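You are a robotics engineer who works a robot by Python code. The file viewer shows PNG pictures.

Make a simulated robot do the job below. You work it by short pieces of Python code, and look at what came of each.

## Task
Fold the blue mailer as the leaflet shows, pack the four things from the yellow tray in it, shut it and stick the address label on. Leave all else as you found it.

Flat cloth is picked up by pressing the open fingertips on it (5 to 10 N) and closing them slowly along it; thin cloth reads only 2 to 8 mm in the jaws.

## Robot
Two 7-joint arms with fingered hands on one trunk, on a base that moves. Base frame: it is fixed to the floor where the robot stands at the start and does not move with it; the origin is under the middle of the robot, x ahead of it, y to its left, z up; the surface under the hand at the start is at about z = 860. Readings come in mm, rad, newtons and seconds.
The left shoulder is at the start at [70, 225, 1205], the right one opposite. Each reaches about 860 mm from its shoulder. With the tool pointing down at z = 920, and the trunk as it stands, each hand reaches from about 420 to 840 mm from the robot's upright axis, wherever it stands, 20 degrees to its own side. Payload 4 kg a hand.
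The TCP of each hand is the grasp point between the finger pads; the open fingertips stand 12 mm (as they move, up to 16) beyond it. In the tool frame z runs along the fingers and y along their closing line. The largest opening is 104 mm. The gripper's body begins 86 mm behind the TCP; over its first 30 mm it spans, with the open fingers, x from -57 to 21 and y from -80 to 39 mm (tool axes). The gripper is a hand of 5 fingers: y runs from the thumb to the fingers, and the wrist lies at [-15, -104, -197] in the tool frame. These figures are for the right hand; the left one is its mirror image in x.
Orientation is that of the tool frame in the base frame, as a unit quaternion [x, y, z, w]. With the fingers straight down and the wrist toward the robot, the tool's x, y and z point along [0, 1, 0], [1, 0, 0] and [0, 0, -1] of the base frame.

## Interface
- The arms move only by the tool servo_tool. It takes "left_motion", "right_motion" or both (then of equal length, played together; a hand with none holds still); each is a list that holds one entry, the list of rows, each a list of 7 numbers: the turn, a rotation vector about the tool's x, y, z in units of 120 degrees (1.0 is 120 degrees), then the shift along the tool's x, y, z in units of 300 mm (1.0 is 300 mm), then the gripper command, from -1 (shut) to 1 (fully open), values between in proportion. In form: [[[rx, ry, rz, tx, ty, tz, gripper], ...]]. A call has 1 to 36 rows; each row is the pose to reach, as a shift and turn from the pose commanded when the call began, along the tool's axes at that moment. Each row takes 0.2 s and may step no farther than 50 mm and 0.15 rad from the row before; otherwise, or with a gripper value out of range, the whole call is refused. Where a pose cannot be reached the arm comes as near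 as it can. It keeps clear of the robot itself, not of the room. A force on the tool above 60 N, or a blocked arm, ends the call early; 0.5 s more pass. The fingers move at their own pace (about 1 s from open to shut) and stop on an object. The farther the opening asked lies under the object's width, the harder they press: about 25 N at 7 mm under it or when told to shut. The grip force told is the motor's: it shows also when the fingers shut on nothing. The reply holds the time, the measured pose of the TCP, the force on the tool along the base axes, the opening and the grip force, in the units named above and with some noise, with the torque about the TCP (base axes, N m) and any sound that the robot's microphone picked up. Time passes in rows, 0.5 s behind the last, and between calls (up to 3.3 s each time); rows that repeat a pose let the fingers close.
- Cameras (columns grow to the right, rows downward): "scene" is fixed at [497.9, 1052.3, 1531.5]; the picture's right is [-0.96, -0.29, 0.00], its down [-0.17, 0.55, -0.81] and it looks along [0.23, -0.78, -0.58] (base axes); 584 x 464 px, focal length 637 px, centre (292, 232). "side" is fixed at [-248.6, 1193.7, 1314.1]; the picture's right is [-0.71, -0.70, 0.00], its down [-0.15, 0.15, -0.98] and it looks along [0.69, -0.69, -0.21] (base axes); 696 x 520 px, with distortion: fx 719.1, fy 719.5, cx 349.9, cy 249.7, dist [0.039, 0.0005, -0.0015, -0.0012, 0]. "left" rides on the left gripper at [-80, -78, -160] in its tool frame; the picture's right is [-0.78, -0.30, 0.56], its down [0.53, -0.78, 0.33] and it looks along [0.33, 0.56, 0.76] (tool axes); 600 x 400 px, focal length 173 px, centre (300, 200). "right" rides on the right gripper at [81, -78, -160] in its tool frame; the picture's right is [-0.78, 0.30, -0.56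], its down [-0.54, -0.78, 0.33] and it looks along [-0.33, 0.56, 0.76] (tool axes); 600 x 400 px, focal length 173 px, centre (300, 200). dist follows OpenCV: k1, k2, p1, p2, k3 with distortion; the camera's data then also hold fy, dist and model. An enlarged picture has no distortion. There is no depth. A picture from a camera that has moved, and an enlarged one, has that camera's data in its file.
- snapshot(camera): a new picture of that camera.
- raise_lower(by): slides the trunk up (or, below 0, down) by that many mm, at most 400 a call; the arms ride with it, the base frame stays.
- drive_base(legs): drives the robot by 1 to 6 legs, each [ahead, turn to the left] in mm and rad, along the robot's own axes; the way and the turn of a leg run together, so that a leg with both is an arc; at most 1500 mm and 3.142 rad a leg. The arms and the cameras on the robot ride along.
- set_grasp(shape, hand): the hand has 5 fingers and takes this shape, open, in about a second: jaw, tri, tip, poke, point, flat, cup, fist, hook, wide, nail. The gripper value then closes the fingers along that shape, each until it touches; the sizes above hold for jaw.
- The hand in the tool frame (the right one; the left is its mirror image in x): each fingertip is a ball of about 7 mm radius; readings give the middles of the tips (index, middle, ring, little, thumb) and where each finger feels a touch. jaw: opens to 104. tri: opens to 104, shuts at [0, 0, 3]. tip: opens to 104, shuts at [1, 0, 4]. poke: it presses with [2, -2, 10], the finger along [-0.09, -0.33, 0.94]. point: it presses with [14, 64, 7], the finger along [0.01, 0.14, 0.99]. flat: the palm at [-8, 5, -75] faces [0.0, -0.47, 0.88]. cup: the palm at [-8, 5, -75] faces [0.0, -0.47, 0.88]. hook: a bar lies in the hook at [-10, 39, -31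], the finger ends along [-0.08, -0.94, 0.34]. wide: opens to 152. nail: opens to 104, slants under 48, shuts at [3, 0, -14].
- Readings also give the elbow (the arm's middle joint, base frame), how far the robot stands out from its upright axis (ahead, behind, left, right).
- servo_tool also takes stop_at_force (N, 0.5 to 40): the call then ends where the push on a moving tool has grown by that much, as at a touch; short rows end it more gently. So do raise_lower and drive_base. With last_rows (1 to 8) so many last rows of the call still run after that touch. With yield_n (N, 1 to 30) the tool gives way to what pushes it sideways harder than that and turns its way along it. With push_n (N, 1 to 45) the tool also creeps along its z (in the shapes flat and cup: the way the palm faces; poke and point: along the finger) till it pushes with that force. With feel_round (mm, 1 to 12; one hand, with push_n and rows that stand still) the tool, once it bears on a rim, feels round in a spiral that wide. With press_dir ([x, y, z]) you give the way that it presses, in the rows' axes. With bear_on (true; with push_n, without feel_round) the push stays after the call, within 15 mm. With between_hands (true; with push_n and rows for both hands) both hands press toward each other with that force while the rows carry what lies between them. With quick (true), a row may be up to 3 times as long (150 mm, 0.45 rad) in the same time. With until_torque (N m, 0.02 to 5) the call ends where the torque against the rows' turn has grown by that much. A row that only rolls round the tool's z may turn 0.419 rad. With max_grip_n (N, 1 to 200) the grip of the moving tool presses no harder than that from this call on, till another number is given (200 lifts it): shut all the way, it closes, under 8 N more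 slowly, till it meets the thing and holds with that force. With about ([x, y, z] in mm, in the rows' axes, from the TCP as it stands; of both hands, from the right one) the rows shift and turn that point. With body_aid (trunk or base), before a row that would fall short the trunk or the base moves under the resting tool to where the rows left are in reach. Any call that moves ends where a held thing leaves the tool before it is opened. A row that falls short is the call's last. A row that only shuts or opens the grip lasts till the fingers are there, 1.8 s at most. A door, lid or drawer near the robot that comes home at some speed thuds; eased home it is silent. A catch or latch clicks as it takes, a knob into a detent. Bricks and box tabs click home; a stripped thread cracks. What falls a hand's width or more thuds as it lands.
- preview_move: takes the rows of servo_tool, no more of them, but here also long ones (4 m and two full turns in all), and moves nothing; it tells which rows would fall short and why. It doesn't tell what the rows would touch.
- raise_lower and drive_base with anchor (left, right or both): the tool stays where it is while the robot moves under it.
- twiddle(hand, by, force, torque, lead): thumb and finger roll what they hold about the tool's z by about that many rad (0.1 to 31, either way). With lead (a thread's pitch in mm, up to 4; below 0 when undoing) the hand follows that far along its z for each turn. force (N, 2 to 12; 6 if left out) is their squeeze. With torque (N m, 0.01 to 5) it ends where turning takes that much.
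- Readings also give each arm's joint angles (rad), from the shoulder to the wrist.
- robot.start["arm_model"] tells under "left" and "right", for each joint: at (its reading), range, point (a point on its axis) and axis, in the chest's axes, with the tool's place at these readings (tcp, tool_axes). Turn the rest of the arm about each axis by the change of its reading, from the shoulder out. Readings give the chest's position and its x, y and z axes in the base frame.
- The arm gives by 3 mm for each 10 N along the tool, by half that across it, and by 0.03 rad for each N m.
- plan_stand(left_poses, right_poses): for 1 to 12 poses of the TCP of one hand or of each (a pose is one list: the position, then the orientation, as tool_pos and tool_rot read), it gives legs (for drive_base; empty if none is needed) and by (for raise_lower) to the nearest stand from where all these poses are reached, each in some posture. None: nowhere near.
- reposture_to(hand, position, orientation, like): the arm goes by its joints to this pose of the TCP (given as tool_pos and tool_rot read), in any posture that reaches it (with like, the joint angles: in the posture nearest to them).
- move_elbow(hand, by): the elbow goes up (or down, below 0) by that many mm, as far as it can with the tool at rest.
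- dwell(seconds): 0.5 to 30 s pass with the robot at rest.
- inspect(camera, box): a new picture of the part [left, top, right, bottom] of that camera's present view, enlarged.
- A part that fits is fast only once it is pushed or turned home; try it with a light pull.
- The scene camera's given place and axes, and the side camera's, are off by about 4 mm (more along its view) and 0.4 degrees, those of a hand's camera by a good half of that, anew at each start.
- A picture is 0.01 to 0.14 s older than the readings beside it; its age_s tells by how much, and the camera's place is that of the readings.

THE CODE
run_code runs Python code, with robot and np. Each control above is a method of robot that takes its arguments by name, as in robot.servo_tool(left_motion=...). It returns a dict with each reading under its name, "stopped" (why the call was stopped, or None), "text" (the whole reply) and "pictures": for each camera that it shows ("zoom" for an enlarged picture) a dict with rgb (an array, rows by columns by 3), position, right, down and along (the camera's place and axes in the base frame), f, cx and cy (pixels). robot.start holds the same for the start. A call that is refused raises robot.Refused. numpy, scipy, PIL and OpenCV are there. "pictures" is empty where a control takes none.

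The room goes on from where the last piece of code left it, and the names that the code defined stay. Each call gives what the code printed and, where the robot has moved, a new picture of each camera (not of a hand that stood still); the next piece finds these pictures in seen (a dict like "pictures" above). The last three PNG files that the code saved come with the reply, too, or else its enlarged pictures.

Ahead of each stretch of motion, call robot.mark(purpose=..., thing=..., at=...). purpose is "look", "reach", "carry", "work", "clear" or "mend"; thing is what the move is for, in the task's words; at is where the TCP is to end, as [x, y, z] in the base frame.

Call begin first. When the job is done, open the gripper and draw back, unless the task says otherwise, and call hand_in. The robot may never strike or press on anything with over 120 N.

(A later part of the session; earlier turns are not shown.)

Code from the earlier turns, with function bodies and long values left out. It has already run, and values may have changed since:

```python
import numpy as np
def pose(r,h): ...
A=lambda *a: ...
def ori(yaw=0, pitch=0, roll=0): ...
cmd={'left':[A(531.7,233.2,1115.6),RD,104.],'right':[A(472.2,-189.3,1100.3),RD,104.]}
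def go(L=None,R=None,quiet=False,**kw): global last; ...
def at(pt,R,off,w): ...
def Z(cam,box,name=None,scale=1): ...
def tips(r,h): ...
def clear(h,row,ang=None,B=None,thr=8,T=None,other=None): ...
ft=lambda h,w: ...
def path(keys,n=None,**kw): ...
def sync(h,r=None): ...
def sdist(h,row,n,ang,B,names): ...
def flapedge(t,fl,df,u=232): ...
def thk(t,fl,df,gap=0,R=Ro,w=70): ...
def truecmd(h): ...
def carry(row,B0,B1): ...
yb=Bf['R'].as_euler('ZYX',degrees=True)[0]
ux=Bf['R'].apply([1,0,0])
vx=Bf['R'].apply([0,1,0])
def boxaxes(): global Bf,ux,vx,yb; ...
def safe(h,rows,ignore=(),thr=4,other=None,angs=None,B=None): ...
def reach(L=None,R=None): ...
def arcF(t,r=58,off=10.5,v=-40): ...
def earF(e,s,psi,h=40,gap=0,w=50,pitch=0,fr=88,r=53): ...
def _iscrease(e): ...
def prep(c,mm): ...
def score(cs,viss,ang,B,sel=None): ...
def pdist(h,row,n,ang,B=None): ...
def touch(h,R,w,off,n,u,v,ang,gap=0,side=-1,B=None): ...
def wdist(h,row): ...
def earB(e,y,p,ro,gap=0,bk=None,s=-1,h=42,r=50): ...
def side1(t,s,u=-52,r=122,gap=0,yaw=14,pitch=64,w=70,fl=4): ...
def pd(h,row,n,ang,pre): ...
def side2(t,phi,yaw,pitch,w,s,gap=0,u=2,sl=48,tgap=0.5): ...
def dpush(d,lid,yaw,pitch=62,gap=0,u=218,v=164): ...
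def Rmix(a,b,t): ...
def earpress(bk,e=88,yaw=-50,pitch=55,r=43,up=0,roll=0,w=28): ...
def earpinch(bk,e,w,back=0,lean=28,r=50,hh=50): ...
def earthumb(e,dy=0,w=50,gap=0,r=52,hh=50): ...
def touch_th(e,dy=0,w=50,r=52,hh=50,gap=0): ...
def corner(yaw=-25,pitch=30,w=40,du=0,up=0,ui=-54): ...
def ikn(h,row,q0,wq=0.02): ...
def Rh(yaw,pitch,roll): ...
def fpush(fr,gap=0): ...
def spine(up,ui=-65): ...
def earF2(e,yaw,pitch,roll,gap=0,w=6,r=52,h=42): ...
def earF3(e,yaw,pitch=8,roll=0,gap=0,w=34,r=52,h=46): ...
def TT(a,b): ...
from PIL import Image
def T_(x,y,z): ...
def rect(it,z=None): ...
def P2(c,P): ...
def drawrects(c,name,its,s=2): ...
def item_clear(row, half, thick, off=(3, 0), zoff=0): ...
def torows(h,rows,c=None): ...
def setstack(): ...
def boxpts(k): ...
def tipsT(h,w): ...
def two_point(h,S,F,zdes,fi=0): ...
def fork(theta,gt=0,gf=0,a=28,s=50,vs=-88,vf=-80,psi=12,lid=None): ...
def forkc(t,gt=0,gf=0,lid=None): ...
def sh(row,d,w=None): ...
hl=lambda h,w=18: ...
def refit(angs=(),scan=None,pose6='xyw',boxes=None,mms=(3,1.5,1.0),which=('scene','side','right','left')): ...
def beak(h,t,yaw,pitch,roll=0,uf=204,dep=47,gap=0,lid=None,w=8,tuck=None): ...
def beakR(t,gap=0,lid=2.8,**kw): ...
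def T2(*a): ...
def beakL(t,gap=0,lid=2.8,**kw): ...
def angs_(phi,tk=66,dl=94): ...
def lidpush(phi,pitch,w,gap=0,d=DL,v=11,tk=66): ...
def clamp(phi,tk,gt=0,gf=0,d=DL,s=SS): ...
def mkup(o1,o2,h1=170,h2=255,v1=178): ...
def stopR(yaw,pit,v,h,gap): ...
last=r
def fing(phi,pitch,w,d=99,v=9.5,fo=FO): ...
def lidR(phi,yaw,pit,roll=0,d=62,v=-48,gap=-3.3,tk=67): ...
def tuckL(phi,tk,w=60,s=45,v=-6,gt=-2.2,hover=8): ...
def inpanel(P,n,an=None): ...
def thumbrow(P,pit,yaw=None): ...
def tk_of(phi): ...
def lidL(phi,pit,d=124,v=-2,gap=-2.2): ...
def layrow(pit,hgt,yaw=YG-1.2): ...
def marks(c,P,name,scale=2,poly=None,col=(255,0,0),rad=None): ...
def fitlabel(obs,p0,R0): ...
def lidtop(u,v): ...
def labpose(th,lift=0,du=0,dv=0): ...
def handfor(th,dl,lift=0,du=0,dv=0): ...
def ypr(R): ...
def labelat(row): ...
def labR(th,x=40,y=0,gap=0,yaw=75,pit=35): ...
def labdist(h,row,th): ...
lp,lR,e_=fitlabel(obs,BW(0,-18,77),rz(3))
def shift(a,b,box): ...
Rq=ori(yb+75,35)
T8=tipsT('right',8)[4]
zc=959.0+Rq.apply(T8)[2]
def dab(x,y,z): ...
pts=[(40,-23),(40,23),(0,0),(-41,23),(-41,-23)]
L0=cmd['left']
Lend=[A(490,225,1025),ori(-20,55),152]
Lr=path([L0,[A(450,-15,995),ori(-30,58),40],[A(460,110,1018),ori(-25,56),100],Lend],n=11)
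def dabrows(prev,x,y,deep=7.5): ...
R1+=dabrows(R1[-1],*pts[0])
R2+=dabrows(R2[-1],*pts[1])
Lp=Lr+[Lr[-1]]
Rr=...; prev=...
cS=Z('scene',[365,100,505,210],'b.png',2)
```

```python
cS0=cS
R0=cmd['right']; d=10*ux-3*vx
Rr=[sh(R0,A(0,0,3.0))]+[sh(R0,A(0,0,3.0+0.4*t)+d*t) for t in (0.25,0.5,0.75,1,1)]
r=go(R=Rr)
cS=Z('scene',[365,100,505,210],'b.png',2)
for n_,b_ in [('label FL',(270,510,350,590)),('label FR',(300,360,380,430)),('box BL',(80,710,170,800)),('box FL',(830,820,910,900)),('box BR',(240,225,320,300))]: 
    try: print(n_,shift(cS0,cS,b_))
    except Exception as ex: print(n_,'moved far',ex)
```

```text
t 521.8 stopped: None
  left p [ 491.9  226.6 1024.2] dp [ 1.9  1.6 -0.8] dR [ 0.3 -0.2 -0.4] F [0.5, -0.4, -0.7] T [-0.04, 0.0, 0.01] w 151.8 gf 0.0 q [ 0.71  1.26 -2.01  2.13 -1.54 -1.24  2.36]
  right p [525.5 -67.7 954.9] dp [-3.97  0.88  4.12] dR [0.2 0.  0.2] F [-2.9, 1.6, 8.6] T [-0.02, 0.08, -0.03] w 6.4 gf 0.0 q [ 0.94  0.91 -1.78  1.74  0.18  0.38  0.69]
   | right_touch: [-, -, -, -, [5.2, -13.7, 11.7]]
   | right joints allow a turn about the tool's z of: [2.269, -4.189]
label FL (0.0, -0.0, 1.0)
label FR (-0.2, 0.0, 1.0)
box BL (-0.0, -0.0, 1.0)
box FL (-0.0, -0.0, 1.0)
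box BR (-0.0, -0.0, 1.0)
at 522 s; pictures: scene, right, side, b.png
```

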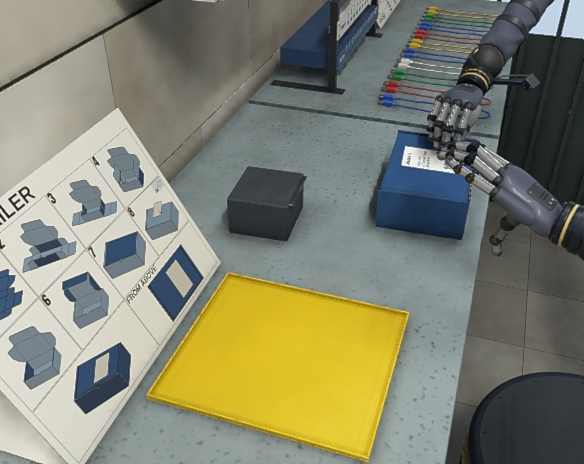

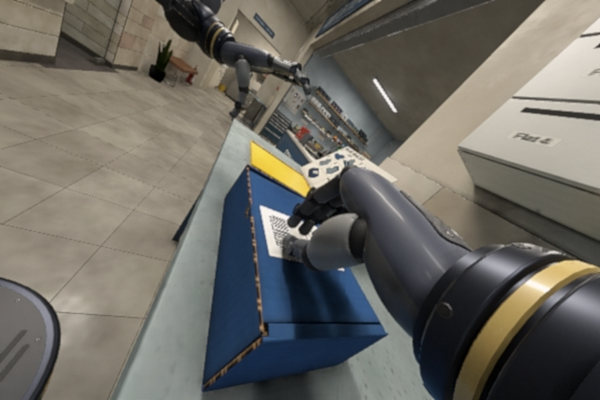

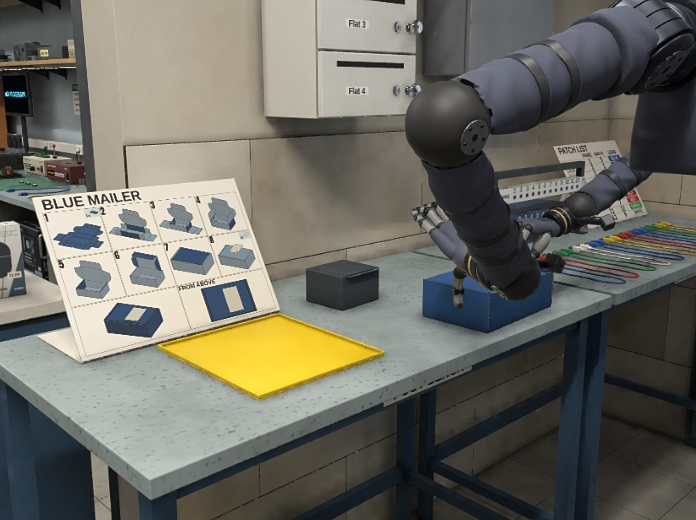

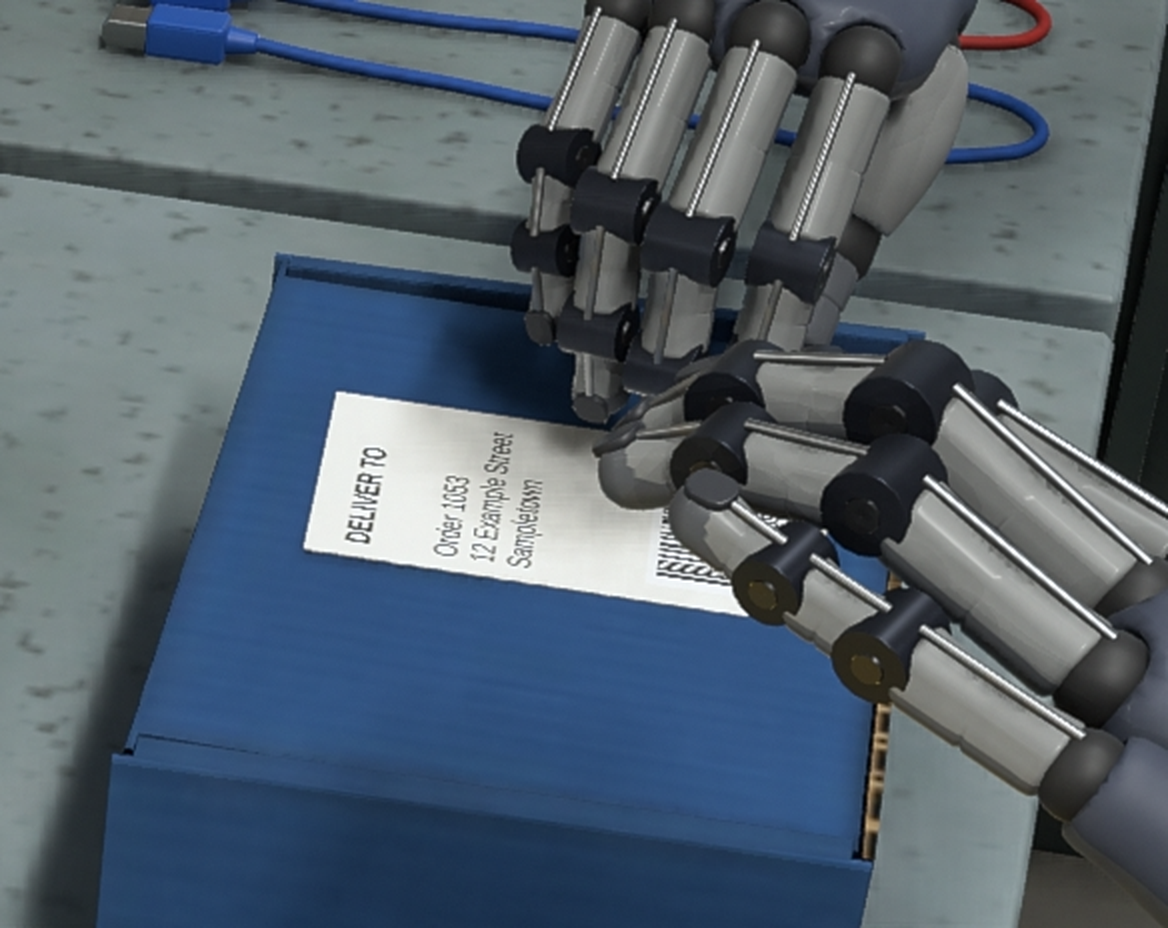

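```python
R0=cmd['right']
Rr=[sh(R0,A(0,0,z)) for z in (2,4,6.5,12)]
Rend=[A(505,-215,1065),ori(55,42),104]
Rr+=path([Rr[-1],[Rr[-1][0]+A(-2,-20,40),R0[1],20],Rend],n=8)
if safe('right',Rr[4:],thr=8,other=[cmd['left']]) and reach(R=Rr):
    robot.mark(purpose='clear',thing='blue mailer',at=[float(x) for x in Rend[0]])
    r=go(R=Rr+[Rr[-1]]*2)
    cS=Z('scene',[365,100,505,210])
    for n_,b_ in [('label FL',(270,510,350,590)),('label FR',(300,360,380,430)),('box BL',(80,710,170,800)),('box FL',(830,820,910,900)),('box BR',(240,225,320,300))]: 
        print(n_,shift(cS0,cS,b_))
    Z('scene',[330,0,540,260],'b.png',2); Z('right',[60,130,340,360],'c.png',2); Z('left',[370,90,600,300],'a.png',2)
```

```text
t 525.1 stopped: None
  left p [ 493.2  226.7 1024.7] dp [ 3.2  1.7 -0.3] dR [ 0.4 -0.1 -0.1] F [-1.1, 0.5, 0.0] T [-0.01, -0.02, -0.01] w 151.8 gf 0.1 q [ 0.71  1.26 -2.01  2.13 -1.54 -1.24  2.36]
  right p [ 504.7 -214.7 1065.3] dp [-0.3  0.3  0.3] dR [ 0.   0.3 -0.1] F [0.5, -0.5, -0.1] T [-0.01, -0.01, 0.03] w 98.1 gf 0.1 q [ 0.8   1.5  -1.61  2.1   0.65  0.48  0.31]
   | left_mean force: [0.11, 0.02, -0.39]
   | right_mean force: [0.19, -0.3, 0.37]
   | right joints allow a turn about the tool's z of: [1.396, -3.84]
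label FL (-0.1, 0.2, 0.99)
label FR (-0.2, 0.1, 1.0)
box BL (-0.1, -0.1, 0.99)
box FL (-0.0, -0.0, 1.0)
box BR (-0.0, -0.0, 1.0)
at 525 s; pictures: scene, right, side, b.png, c.png, a.png
```

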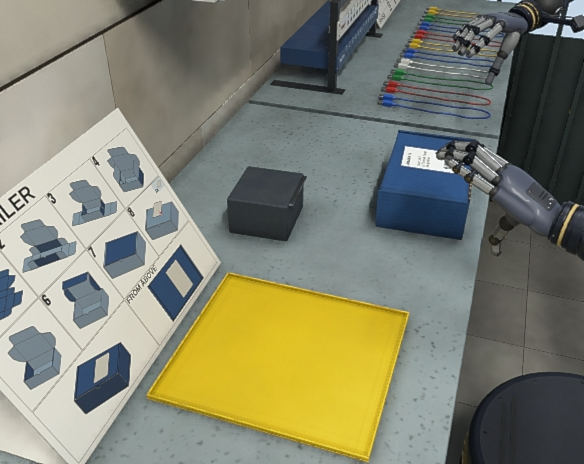

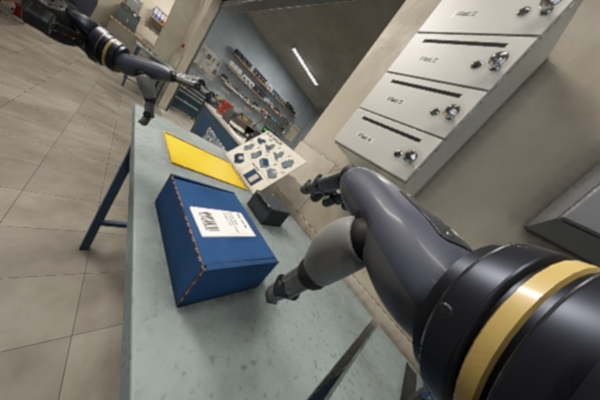

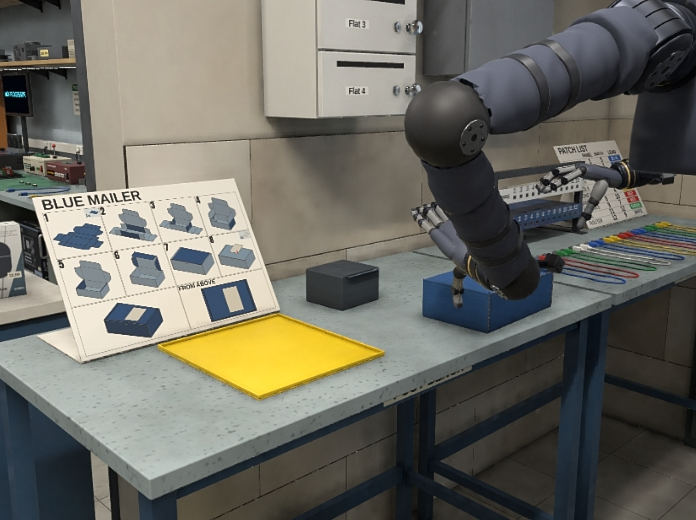

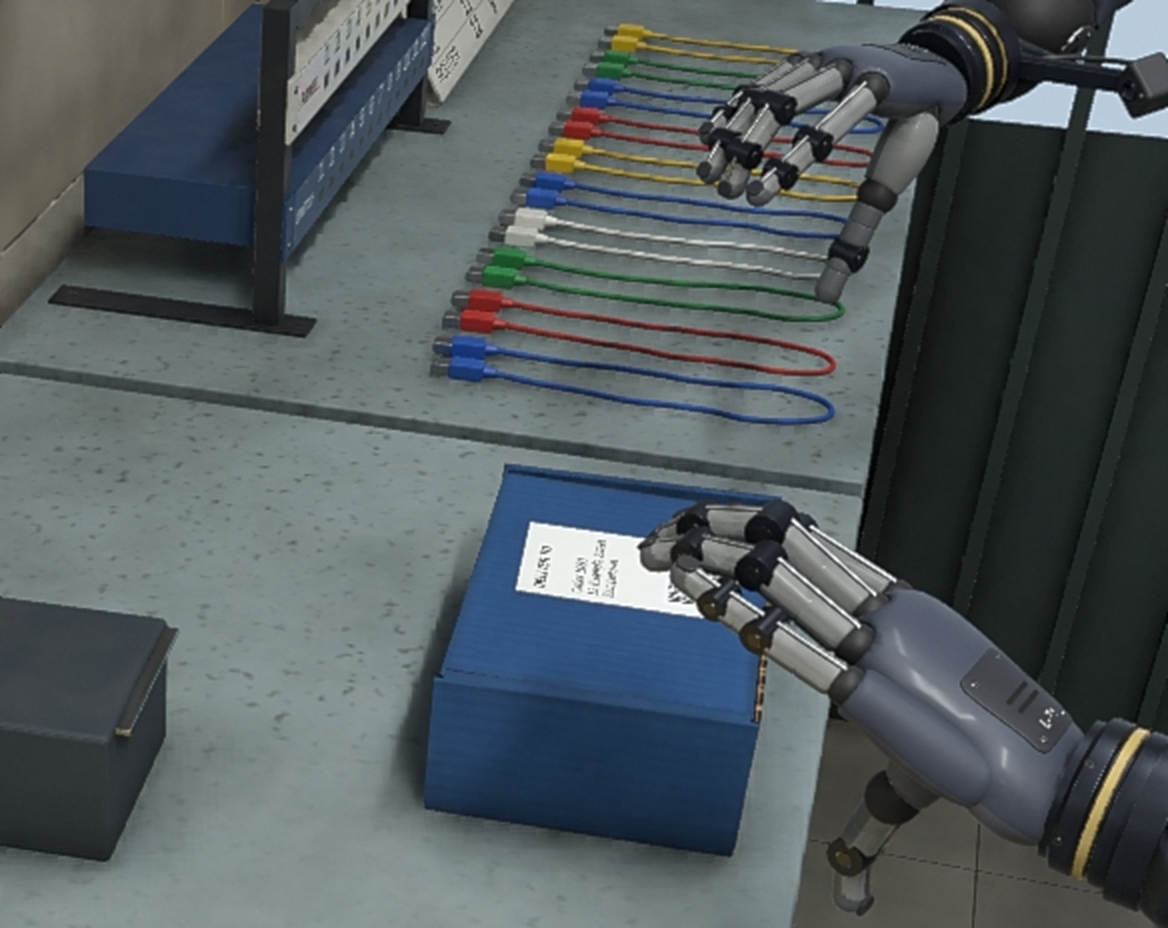

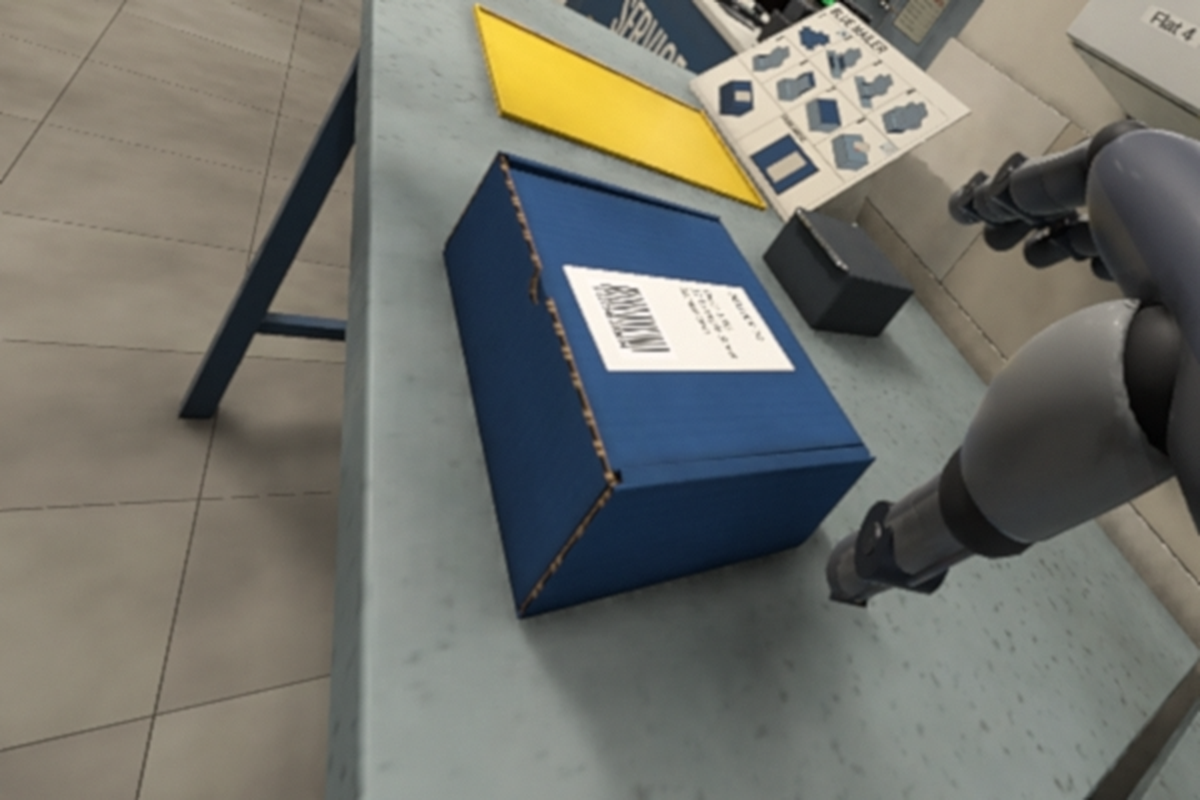

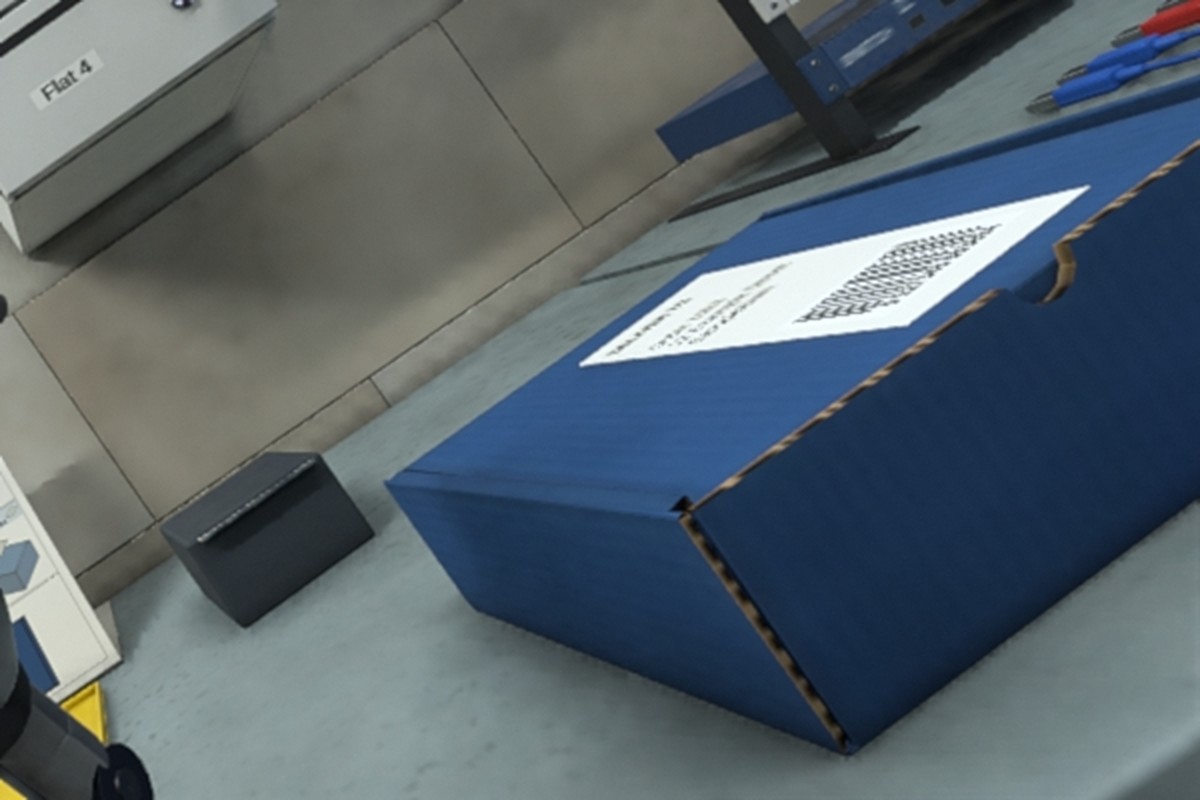

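```python
for cam,nm in (('scene','a.png'),('side','b.png')):
    a_=robot.start['pictures'][cam]['rgb']; b_=robot.snapshot(camera=cam)['pictures'][cam]['rgb']
    im=np.hstack([a_,b_]); Image.fromarray(im).resize((int(im.shape[1]*1.4),int(im.shape[0]*1.4)),Image.LANCZOS).save(nm)
a_=robot.start['pictures']['scene']['rgb']; b_=robot.snapshot(camera='scene')['pictures']['scene']['rgb']
im=np.hstack([a_[0:140,360:520],b_[0:140,360:520]]); Image.fromarray(im).resize((im.shape[1]*5,im.shape[0]*5),Image.LANCZOS).save('c.png')
print(clear('left',[*pose(last,'left'),104],thr=100), clear('right',[*pose(last,'right'),104],thr=100))
```

```text
{} {}
at 525 s; pictures: a.png, b.png, c.png
```

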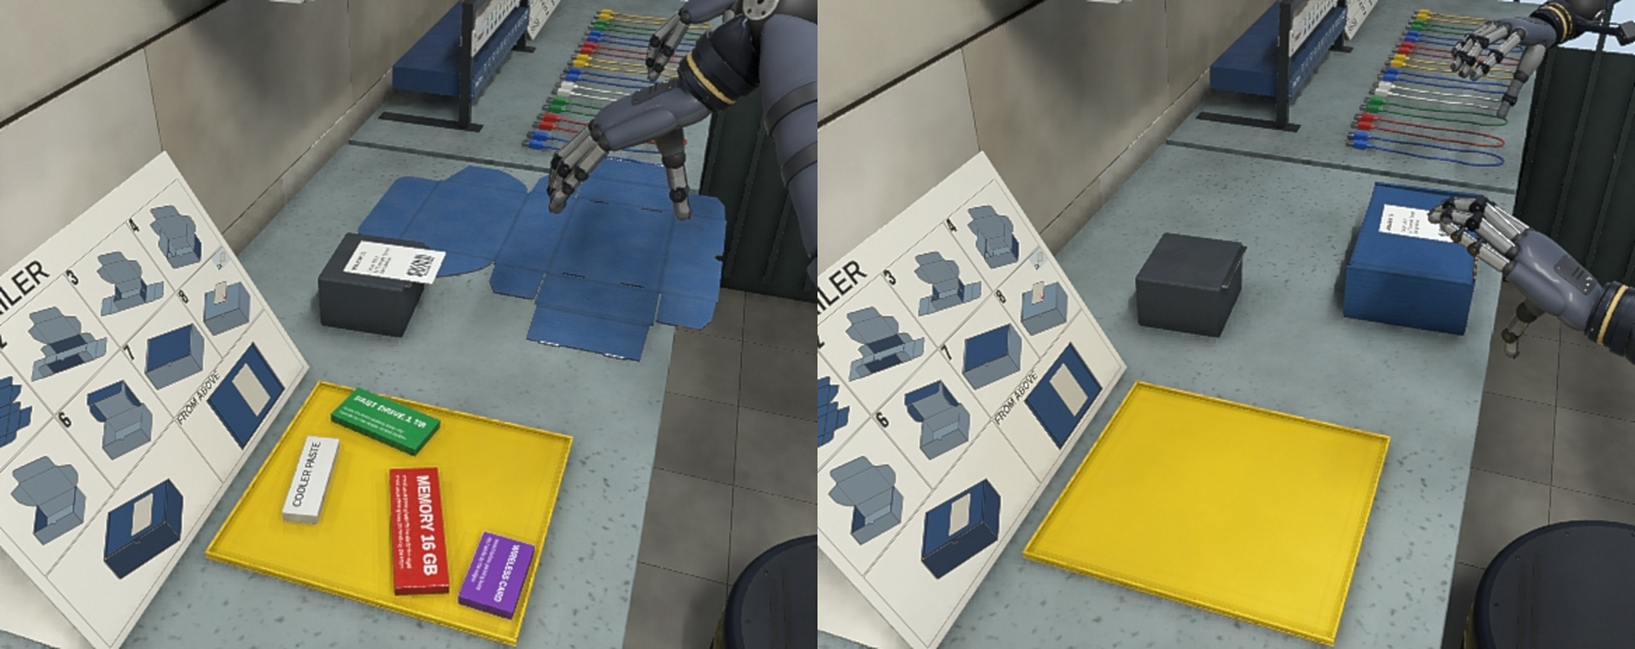

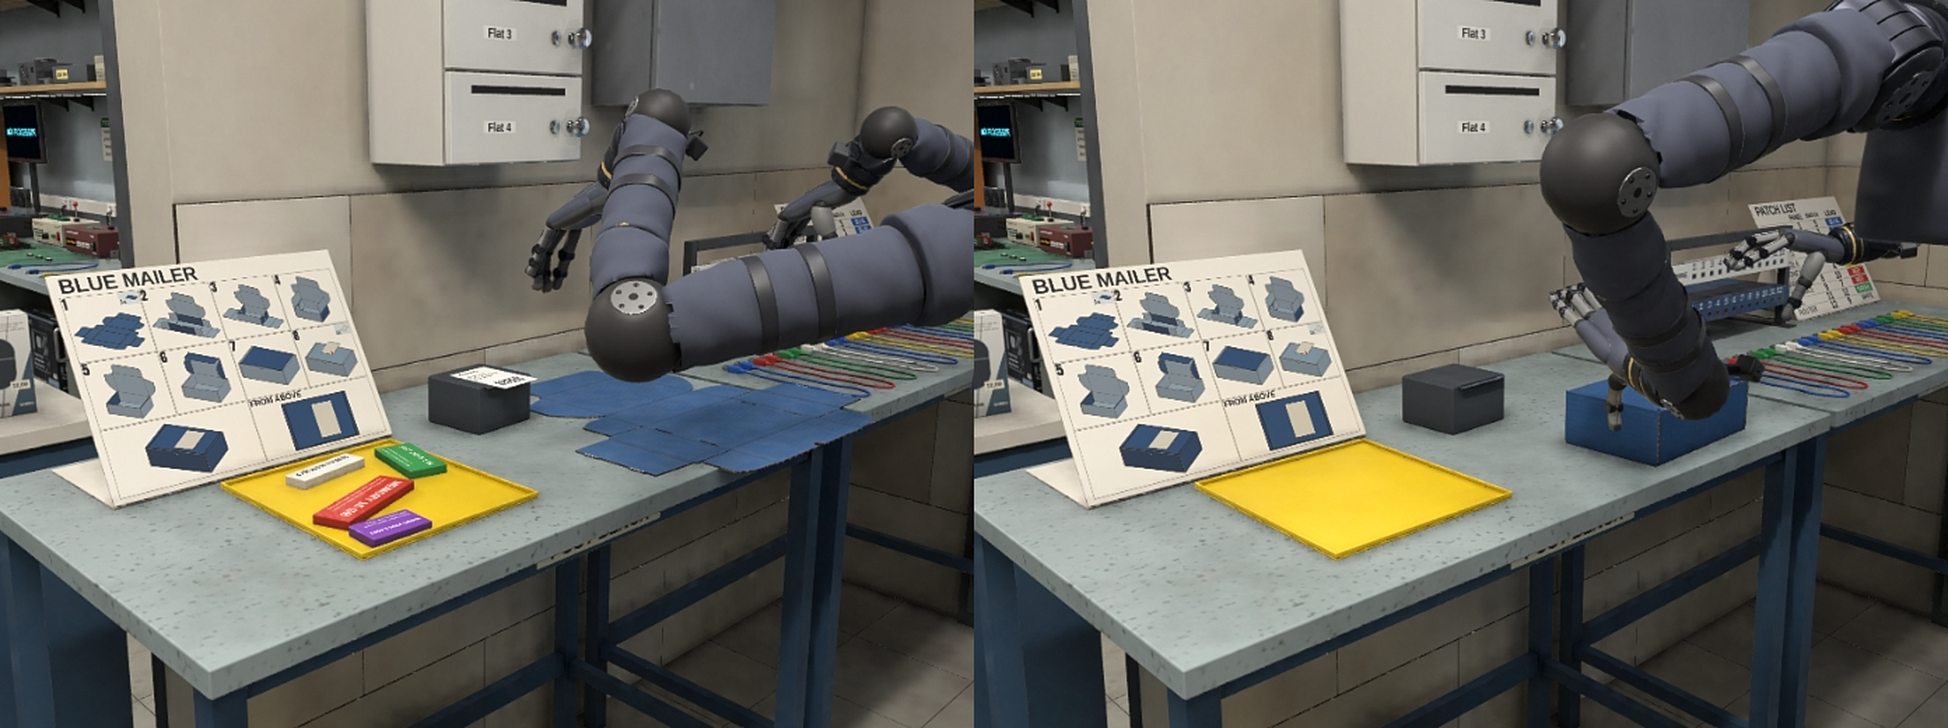

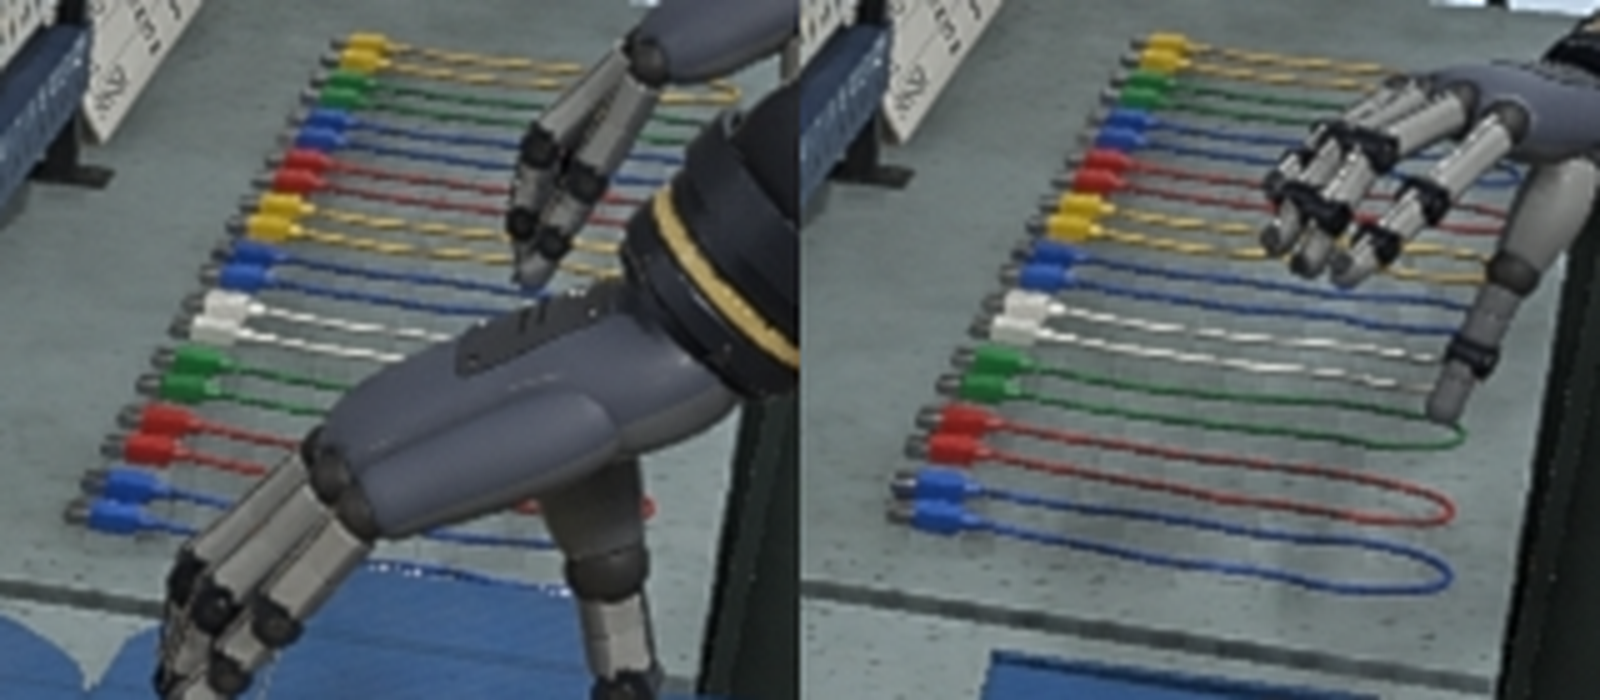

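Request:
hand_in()

```text
Handed in.
```

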